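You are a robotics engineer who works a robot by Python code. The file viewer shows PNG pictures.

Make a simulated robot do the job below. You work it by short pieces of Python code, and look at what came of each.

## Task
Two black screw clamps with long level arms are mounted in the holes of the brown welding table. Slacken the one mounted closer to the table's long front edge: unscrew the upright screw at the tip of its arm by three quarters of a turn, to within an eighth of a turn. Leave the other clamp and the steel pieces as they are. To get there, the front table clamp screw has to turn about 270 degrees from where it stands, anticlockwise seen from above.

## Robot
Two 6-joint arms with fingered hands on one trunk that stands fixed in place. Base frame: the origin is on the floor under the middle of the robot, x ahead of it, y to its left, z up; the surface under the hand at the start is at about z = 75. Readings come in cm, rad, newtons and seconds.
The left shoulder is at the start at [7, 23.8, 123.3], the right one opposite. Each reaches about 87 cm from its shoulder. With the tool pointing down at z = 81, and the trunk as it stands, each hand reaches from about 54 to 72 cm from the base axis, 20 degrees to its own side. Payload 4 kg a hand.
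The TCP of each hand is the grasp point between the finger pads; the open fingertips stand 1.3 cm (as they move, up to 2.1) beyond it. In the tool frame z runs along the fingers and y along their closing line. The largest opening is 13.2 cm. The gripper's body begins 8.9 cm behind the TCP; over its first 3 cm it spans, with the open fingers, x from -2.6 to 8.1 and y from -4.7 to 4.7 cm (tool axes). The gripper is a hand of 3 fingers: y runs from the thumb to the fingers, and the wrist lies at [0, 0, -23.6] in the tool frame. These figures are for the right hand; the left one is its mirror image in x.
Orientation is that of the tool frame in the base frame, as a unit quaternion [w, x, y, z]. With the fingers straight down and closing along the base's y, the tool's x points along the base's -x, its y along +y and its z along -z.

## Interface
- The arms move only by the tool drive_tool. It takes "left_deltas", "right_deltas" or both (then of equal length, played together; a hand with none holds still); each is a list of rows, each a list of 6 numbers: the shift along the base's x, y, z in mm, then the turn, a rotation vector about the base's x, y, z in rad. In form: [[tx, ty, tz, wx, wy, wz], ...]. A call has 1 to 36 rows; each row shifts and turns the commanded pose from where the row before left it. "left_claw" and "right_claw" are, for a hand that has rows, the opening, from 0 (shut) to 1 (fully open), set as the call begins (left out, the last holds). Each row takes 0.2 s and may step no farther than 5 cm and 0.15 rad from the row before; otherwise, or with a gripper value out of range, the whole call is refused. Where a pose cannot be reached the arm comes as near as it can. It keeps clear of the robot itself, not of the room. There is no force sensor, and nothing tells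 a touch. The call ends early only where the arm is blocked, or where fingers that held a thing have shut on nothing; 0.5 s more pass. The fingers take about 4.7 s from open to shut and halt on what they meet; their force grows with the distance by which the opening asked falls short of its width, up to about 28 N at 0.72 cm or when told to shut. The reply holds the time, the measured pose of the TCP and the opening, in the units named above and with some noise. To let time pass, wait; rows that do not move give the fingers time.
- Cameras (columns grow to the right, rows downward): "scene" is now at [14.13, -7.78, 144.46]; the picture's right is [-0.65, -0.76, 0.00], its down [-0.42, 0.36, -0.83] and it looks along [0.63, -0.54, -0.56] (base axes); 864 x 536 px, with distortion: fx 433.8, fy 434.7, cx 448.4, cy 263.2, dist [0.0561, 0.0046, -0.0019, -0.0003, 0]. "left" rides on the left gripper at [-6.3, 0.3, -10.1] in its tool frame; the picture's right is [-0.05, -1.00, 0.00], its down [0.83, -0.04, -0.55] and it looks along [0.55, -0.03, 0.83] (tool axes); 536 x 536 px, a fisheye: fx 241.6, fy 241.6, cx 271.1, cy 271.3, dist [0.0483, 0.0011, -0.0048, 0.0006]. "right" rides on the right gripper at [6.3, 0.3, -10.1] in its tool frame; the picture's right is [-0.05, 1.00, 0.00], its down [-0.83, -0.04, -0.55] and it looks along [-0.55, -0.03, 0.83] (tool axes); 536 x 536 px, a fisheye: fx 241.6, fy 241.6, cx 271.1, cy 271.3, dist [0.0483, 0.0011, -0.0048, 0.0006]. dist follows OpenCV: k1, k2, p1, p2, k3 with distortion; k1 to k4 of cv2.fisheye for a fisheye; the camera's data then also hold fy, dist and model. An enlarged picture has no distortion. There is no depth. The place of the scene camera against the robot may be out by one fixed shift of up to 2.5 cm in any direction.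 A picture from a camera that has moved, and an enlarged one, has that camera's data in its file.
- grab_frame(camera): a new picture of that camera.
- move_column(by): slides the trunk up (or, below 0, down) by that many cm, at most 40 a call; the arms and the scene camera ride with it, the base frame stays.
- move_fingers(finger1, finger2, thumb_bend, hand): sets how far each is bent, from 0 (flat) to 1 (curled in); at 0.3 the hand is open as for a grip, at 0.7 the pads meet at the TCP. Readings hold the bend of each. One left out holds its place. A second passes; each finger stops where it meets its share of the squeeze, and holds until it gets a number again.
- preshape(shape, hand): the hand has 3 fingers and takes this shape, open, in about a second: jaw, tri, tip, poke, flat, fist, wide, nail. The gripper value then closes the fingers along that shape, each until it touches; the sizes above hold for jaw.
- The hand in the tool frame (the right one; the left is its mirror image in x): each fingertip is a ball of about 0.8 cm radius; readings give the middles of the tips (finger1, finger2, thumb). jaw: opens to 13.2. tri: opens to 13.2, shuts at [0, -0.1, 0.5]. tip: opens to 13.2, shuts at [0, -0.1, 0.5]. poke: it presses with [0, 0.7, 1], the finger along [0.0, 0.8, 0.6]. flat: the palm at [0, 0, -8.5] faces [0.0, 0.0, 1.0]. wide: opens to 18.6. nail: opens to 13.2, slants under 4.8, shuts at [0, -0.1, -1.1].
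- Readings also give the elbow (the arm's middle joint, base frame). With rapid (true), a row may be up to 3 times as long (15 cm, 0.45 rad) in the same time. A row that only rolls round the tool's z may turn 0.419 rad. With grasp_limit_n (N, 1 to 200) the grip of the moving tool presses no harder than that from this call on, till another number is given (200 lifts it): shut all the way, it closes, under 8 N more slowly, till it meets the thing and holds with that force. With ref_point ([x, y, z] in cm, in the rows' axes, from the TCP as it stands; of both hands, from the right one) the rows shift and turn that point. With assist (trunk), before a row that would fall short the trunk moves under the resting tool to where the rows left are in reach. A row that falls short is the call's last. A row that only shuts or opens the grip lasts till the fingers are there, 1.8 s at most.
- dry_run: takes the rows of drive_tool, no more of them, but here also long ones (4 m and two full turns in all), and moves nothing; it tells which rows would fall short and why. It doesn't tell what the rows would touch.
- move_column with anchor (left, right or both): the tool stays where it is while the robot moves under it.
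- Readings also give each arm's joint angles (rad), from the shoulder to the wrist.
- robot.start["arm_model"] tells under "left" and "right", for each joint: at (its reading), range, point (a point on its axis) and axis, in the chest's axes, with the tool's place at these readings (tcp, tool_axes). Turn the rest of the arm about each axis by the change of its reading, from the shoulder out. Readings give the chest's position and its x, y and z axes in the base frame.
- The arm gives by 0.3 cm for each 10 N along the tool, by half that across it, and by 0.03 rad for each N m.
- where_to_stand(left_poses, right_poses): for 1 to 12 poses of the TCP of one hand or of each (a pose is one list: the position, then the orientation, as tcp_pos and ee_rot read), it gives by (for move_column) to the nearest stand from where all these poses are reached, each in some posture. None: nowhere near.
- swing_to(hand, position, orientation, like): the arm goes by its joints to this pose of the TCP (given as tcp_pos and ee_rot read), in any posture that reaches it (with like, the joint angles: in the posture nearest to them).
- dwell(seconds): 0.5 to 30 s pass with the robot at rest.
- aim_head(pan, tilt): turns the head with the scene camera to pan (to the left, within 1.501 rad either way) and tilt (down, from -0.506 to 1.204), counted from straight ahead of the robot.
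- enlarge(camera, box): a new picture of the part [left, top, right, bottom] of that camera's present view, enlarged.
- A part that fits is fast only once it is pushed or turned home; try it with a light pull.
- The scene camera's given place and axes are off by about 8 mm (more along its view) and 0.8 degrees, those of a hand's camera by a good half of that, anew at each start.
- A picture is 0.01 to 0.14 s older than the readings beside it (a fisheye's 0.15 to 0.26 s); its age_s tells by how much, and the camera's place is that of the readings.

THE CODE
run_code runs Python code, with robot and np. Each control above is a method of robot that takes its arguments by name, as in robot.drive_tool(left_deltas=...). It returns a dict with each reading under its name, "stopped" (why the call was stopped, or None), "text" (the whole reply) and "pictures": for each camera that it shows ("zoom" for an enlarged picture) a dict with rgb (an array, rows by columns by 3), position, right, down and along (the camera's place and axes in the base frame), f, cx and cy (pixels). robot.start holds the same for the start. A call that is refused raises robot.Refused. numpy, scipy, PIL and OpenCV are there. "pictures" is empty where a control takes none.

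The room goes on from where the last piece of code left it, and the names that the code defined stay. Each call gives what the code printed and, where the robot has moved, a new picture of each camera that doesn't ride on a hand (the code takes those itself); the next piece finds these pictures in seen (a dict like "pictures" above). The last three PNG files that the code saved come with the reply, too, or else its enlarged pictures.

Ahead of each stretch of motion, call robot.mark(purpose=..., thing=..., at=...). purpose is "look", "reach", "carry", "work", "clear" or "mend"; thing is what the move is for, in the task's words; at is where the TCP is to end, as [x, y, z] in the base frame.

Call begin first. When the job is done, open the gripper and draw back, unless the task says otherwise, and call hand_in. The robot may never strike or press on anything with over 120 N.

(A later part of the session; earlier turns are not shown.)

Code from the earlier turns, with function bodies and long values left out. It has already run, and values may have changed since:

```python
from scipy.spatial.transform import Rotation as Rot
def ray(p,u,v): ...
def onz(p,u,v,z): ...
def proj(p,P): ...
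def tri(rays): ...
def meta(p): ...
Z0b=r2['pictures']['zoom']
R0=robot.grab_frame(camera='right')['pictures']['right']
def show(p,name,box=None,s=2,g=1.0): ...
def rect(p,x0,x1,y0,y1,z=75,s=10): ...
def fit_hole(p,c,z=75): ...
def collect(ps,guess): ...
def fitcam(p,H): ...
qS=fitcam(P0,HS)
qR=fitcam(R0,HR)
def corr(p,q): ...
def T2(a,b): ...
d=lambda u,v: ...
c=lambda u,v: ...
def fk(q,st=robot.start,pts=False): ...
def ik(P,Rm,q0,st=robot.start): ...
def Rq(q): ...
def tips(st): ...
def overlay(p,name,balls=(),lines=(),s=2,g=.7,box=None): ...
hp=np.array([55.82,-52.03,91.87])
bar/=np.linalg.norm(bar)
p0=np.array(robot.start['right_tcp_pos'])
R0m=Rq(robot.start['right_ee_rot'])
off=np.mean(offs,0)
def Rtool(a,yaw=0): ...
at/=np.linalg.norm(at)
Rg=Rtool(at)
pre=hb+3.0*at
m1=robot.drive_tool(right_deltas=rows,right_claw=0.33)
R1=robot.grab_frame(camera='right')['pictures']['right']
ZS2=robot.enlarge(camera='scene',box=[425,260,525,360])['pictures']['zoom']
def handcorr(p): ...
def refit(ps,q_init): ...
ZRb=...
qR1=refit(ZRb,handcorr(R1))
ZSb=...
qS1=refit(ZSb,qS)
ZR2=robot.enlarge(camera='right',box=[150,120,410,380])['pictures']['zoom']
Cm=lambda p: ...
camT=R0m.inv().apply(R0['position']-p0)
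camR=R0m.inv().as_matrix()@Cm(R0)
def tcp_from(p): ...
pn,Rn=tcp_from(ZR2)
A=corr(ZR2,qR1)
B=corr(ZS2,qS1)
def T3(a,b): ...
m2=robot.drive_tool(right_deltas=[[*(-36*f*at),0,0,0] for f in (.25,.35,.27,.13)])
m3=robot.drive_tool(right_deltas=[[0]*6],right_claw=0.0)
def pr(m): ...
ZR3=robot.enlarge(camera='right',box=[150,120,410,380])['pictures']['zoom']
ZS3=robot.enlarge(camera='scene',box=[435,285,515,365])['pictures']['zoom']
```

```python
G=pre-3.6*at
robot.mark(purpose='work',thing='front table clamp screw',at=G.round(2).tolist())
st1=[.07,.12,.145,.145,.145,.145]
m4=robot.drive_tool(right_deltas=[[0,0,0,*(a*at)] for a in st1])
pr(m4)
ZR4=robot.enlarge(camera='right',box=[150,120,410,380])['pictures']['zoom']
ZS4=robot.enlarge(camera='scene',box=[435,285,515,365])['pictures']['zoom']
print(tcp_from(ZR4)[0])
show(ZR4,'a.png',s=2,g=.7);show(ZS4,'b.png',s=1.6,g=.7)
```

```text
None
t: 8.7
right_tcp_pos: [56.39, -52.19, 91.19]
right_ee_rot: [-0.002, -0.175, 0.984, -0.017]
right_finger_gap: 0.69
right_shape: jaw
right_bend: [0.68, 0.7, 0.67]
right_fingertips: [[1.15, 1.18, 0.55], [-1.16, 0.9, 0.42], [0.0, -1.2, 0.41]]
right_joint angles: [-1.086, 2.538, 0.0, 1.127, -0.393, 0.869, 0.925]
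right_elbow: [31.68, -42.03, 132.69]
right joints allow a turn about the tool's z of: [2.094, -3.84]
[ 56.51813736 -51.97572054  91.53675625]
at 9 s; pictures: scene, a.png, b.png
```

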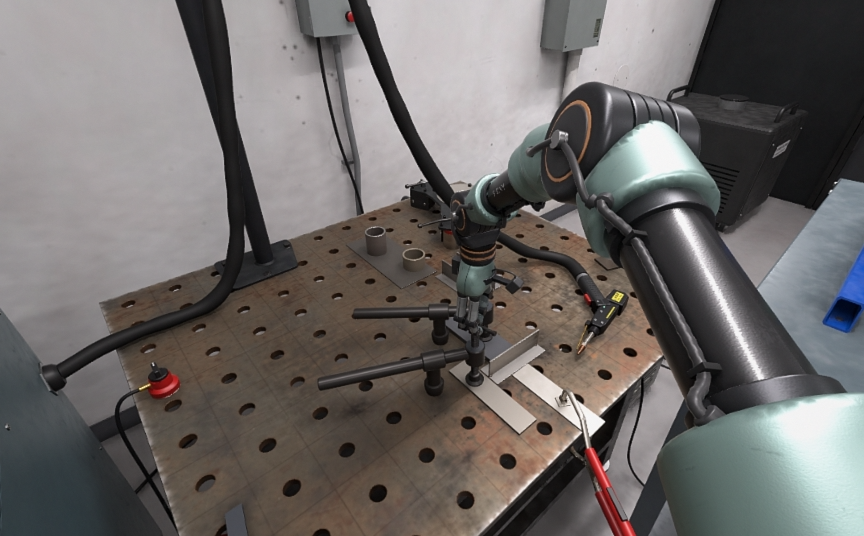

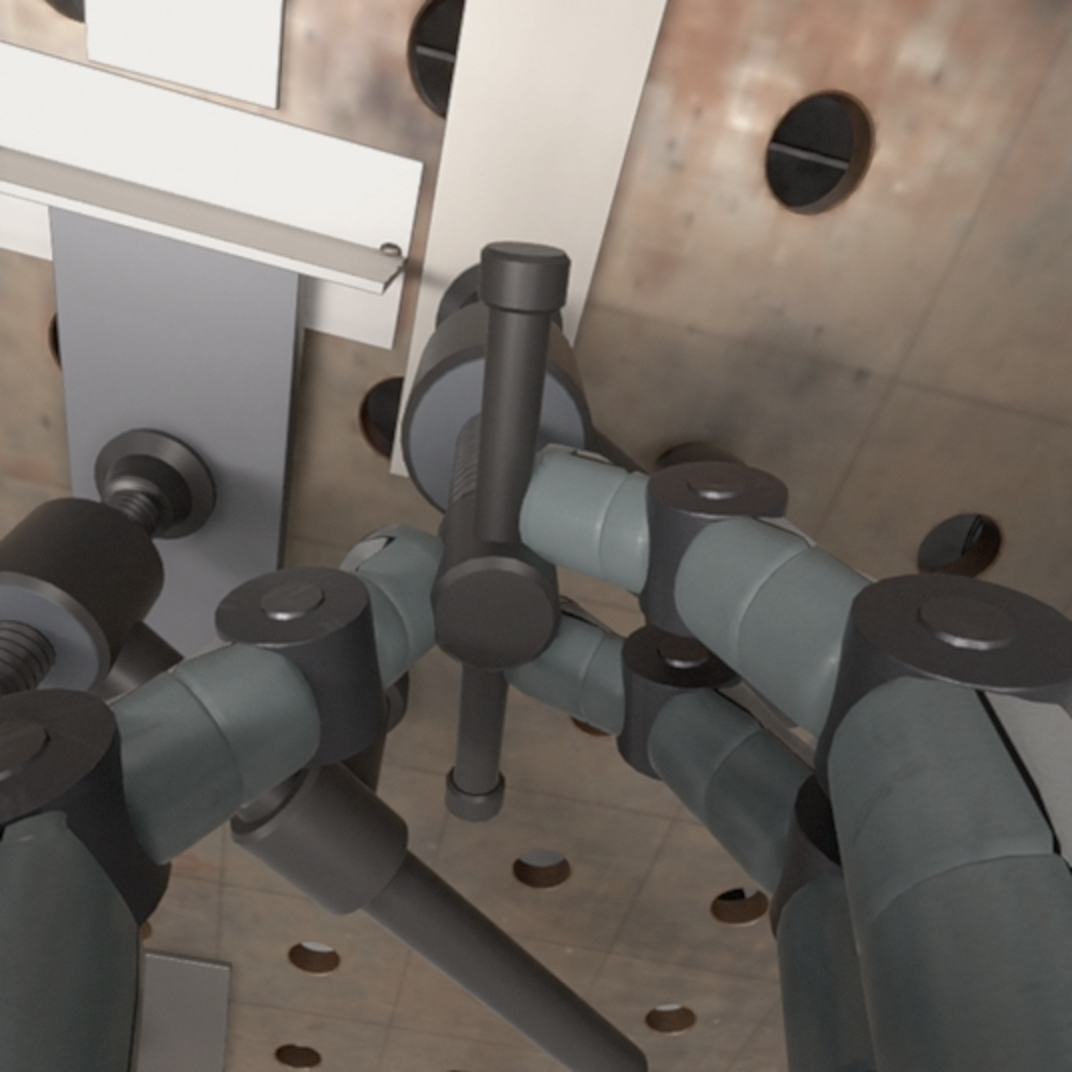

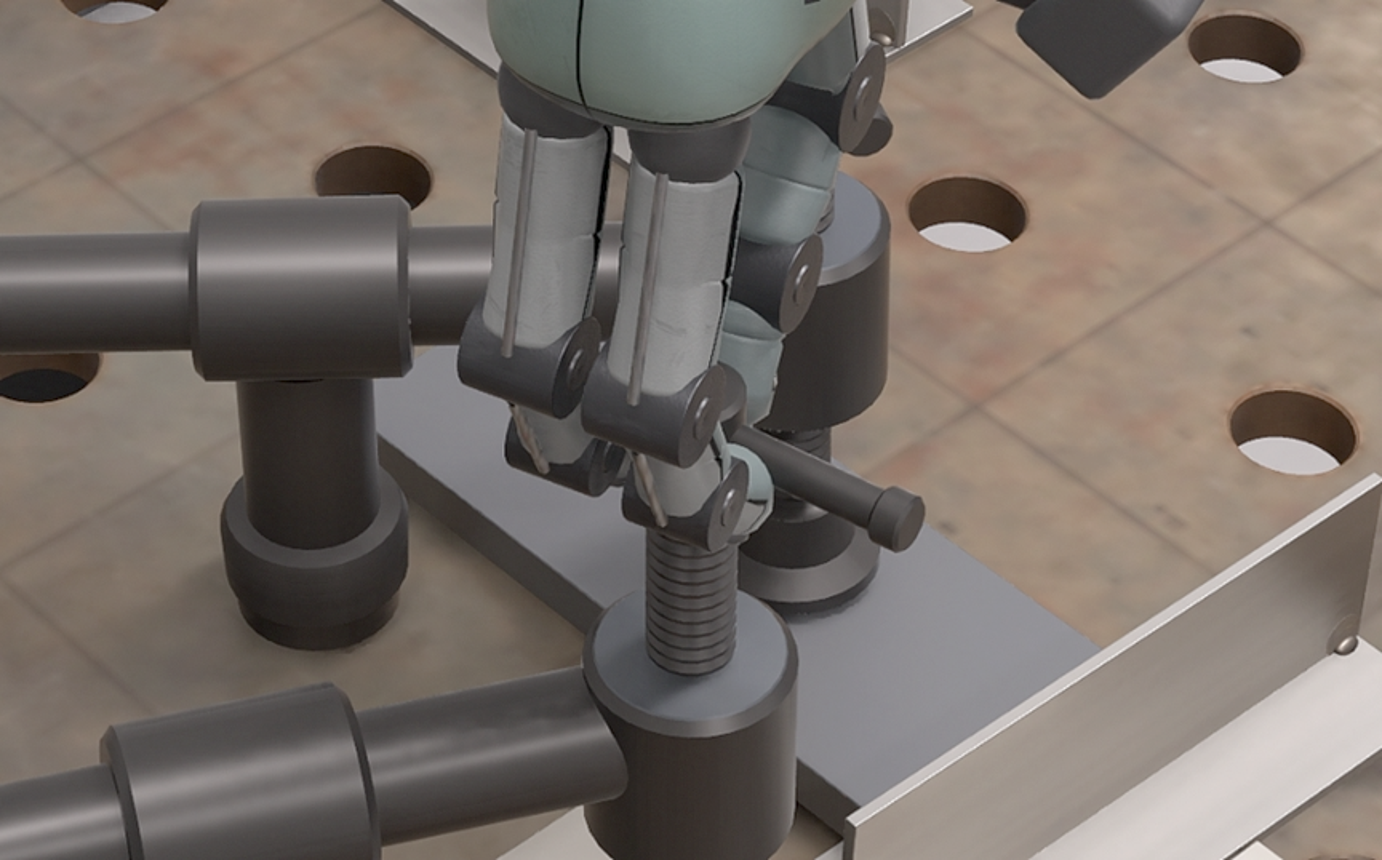

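```python
st2=np.array([.08]+[.145]*25+[.11,.06]);print(st2.sum())
rows=[[*map(float,1.2*a/st2.sum()*at),*map(float,a*at)] for a in st2]
dr=robot.dry_run(right_deltas=rows)['text'];print(dr)
if 'would fall short' not in dr:
    m5=robot.drive_tool(right_deltas=rows)
    pr(m5)
    ZR5=robot.enlarge(camera='right',box=[150,120,410,380])['pictures']['zoom']
    ZS5=robot.enlarge(camera='scene',box=[435,285,515,365])['pictures']['zoom']
    show(ZR5,'a.png',s=2,g=.7);show(ZS5,'b.png',s=1.6,g=.7)
```

```text
3.8749999999999996
every row is in reach
right fingertips at the last pose, as now bent (base frame): [[58.0, -51.4, 90.8], [56.7, -53.4, 91.0], [55.4, -51.4, 90.9]]
None
t: 14.6
right_tcp_pos: [56.41, -52.14, 91.22]
right_ee_rot: [0.014, 0.855, 0.518, -0.014]
right_finger_gap: 0.78
right_shape: jaw
right_bend: [0.68, 0.7, 0.68]
right_fingertips: [[1.15, 1.16, 0.52], [-1.16, 0.9, 0.42], [-0.03, -1.14, 0.3]]
right_joint angles: [-1.093, 2.541, 0.0, 1.121, -0.394, 0.88, -2.95]
right_elbow: [32.08, -41.99, 132.91]
right joints allow a turn about the tool's z of: [5.934, 0.0]
at 15 s; pictures: scene, a.png, b.png
```

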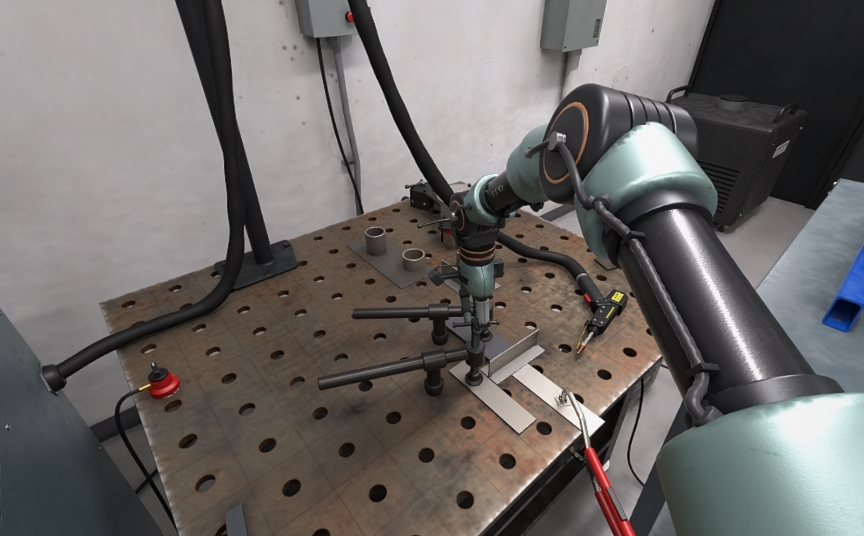

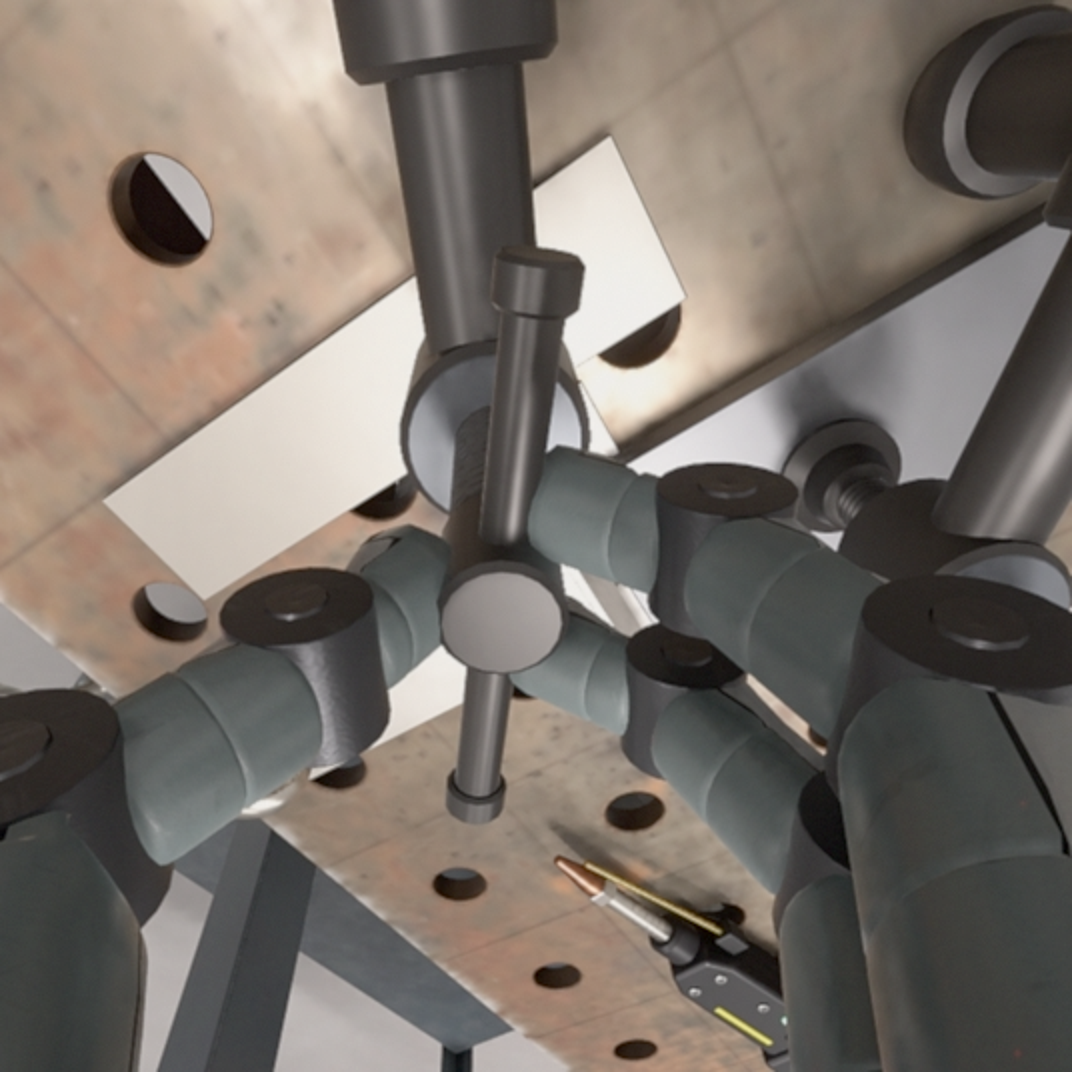

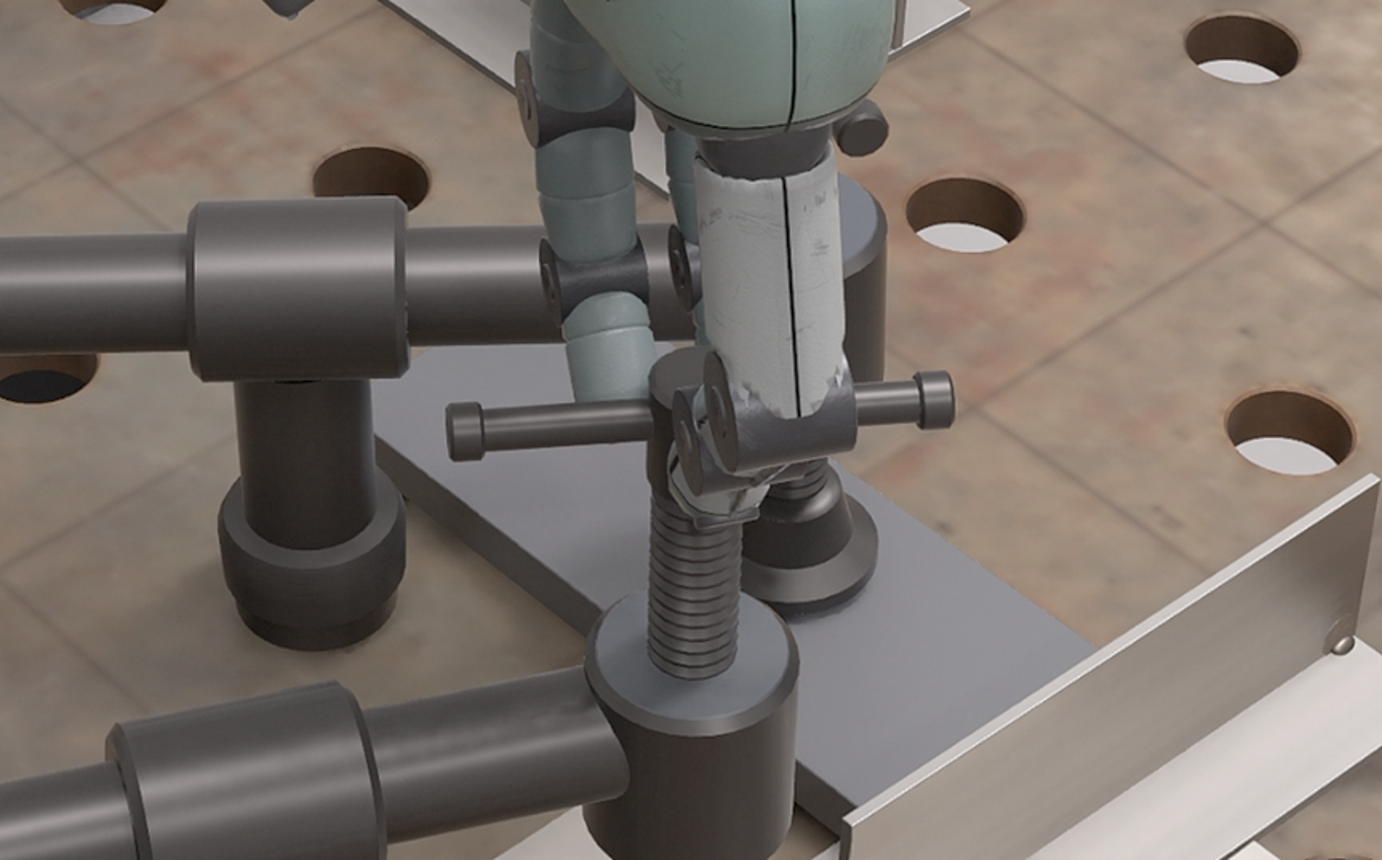

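```python
end=G+np.array([-9,1.5,17])
robot.mark(purpose='clear',thing='front table clamp screw',at=end.round(2).tolist())
m6=robot.drive_tool(right_deltas=[[0]*6],right_claw=0.26)
print(m6['stopped'],m6['right_finger_gap'])
if m6['right_finger_gap']>2.4:
    N=11;u=np.linspace(0,1,N+1);s_=3*u**2-2*u**3
    path=((1-s_)**2)[:,None]*G+(2*s_*(1-s_))[:,None]*(G+12*at)+(s_**2)[:,None]*end
    m7=robot.drive_tool(right_deltas=np.c_[np.diff(path,axis=0)*10,np.zeros((N,3))].tolist(),right_claw=1.0)
    pr(m7)
    ZS7=robot.enlarge(camera='scene',box=[440,270,520,395])['pictures']['zoom']
    ZS8=robot.enlarge(camera='scene',box=[290,220,640,470])['pictures']['zoom']
    show(ZS7,'a.png',s=1.6,g=.7)
    show(np.vstack([Z0b['rgb'],ZS8['rgb']]),'b.png',s=1,g=.8)
```

```text
None 3.38
None
t: 18.6
right_tcp_pos: [47.57, -50.44, 108.3]
right_ee_rot: [0.016, 0.854, 0.519, -0.01]
right_finger_gap: 13.18
right_shape: jaw
right_bend: [0.29, 0.3, 0.3]
right_fingertips: [[1.13, 7.52, 0.49], [-1.24, 7.36, 0.48], [0.02, -7.51, 0.46]]
right_joint angles: [-0.363, 2.29, 0.0, 1.599, -0.902, 1.189, -2.625]
right_elbow: [17.22, -47.75, 141.95]
right joints allow a turn about the tool's z of: [5.585, -0.349]
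at 19 s; pictures: scene, a.png, b.png
```

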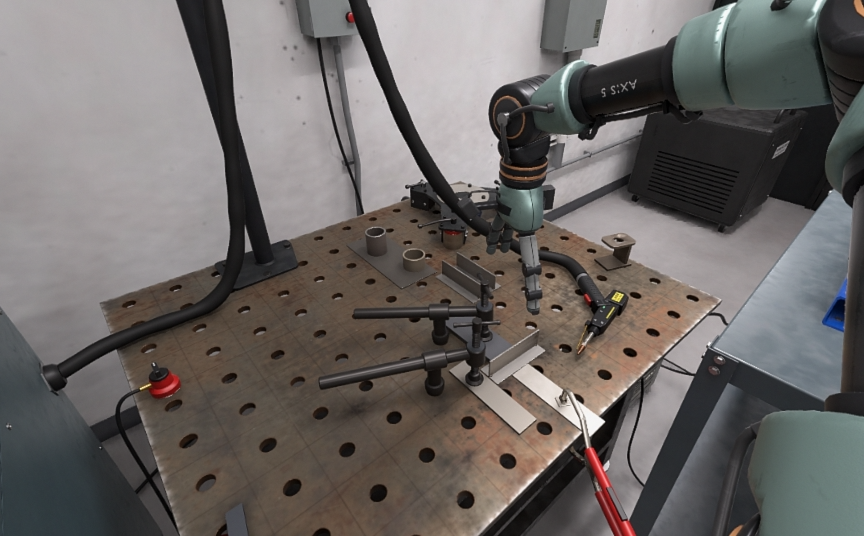

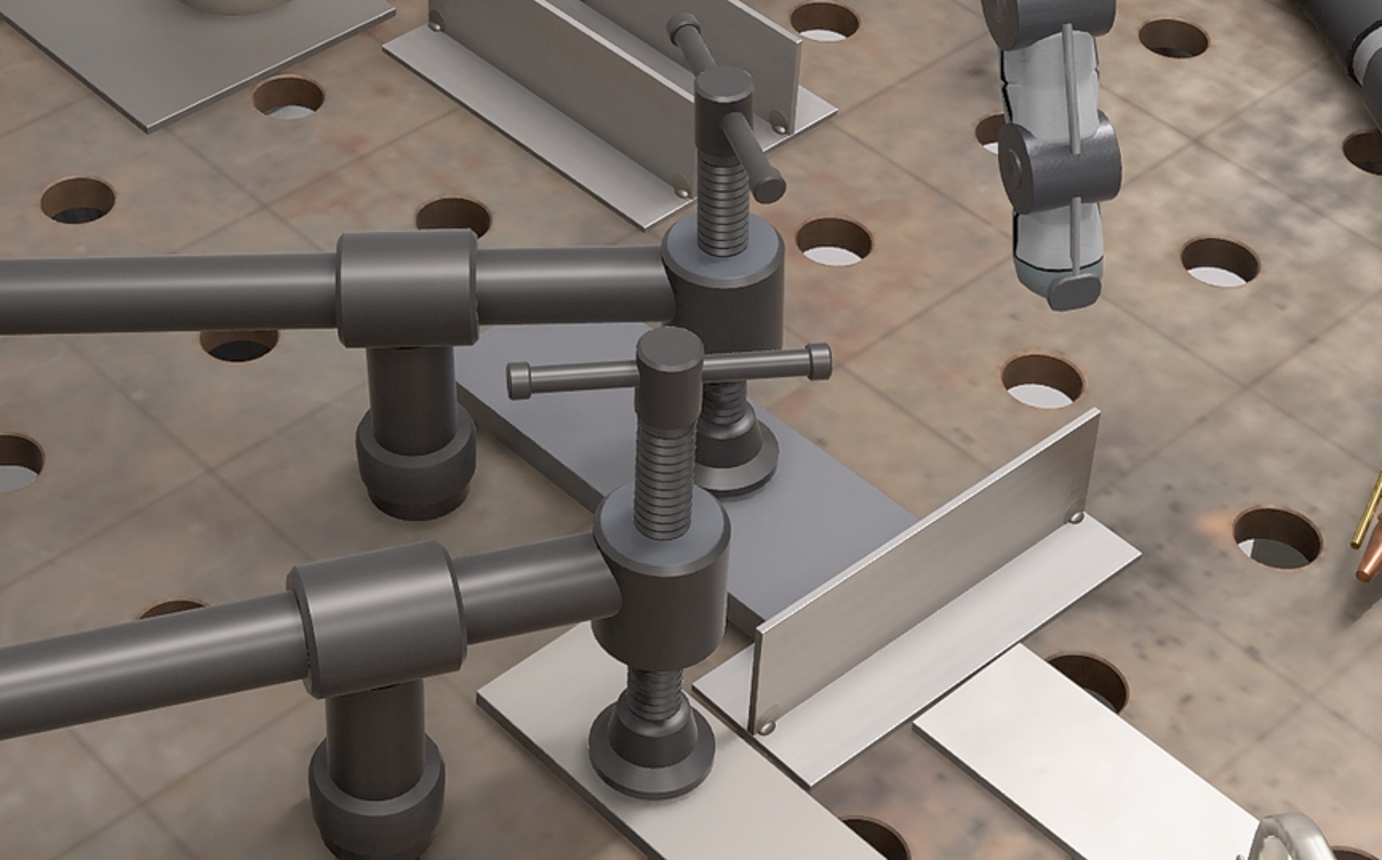

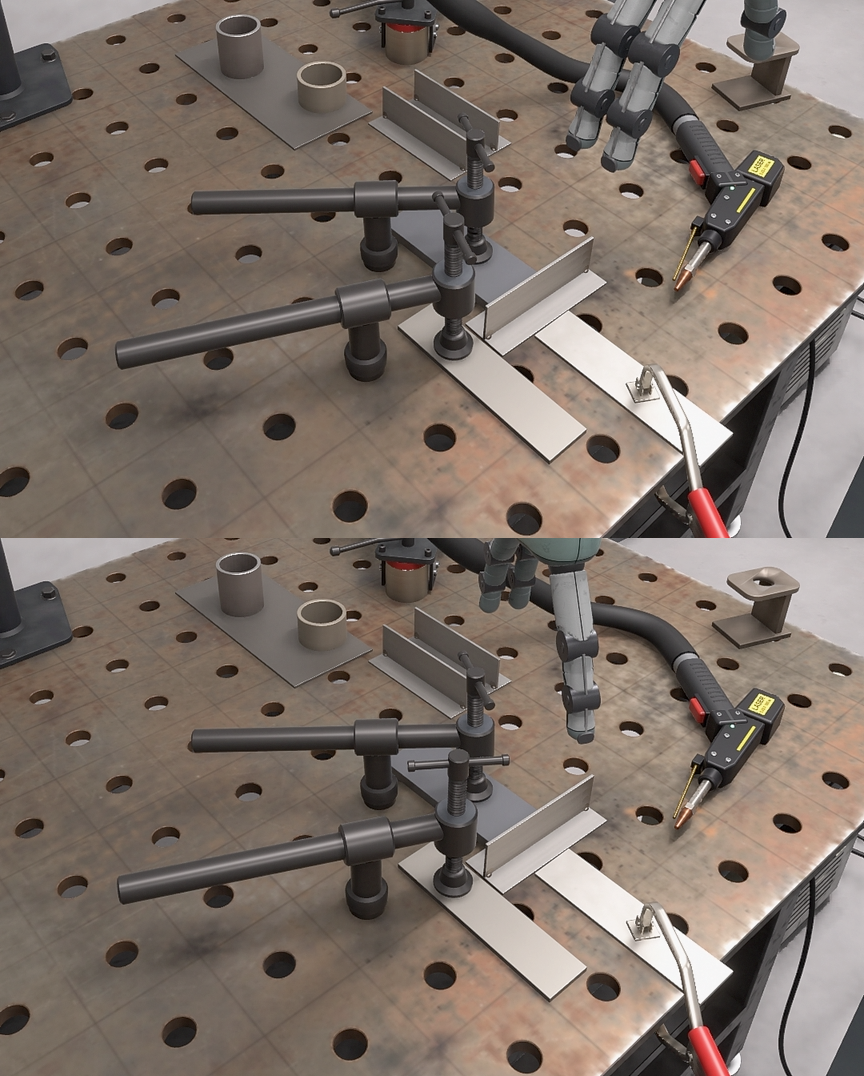

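```python
B=corr(ZS7,qS)
a=onz(B,518/1.6,380/1.6,91.2);b=onz(B,819/1.6,361/1.6,91.2)
ang=np.degrees(np.arctan2(*(b-a)[1::-1]));a0=np.degrees(np.arctan2(bar[1],bar[0]))
print(a,b,np.linalg.norm(b-a),ang,a0,'turned',(ang-a0)%360)
```

```text
[ 57.91001469 -48.99218727  91.2       ] [ 53.19681523 -55.73488812  91.2       ] 8.226680009591062 -124.95384295285565 -23.676612950280752 turned 258.7227699974251
at 19 s; pictures: none, as the robot has not moved
```

Request:
hand_in()

```text
Handed in.
```

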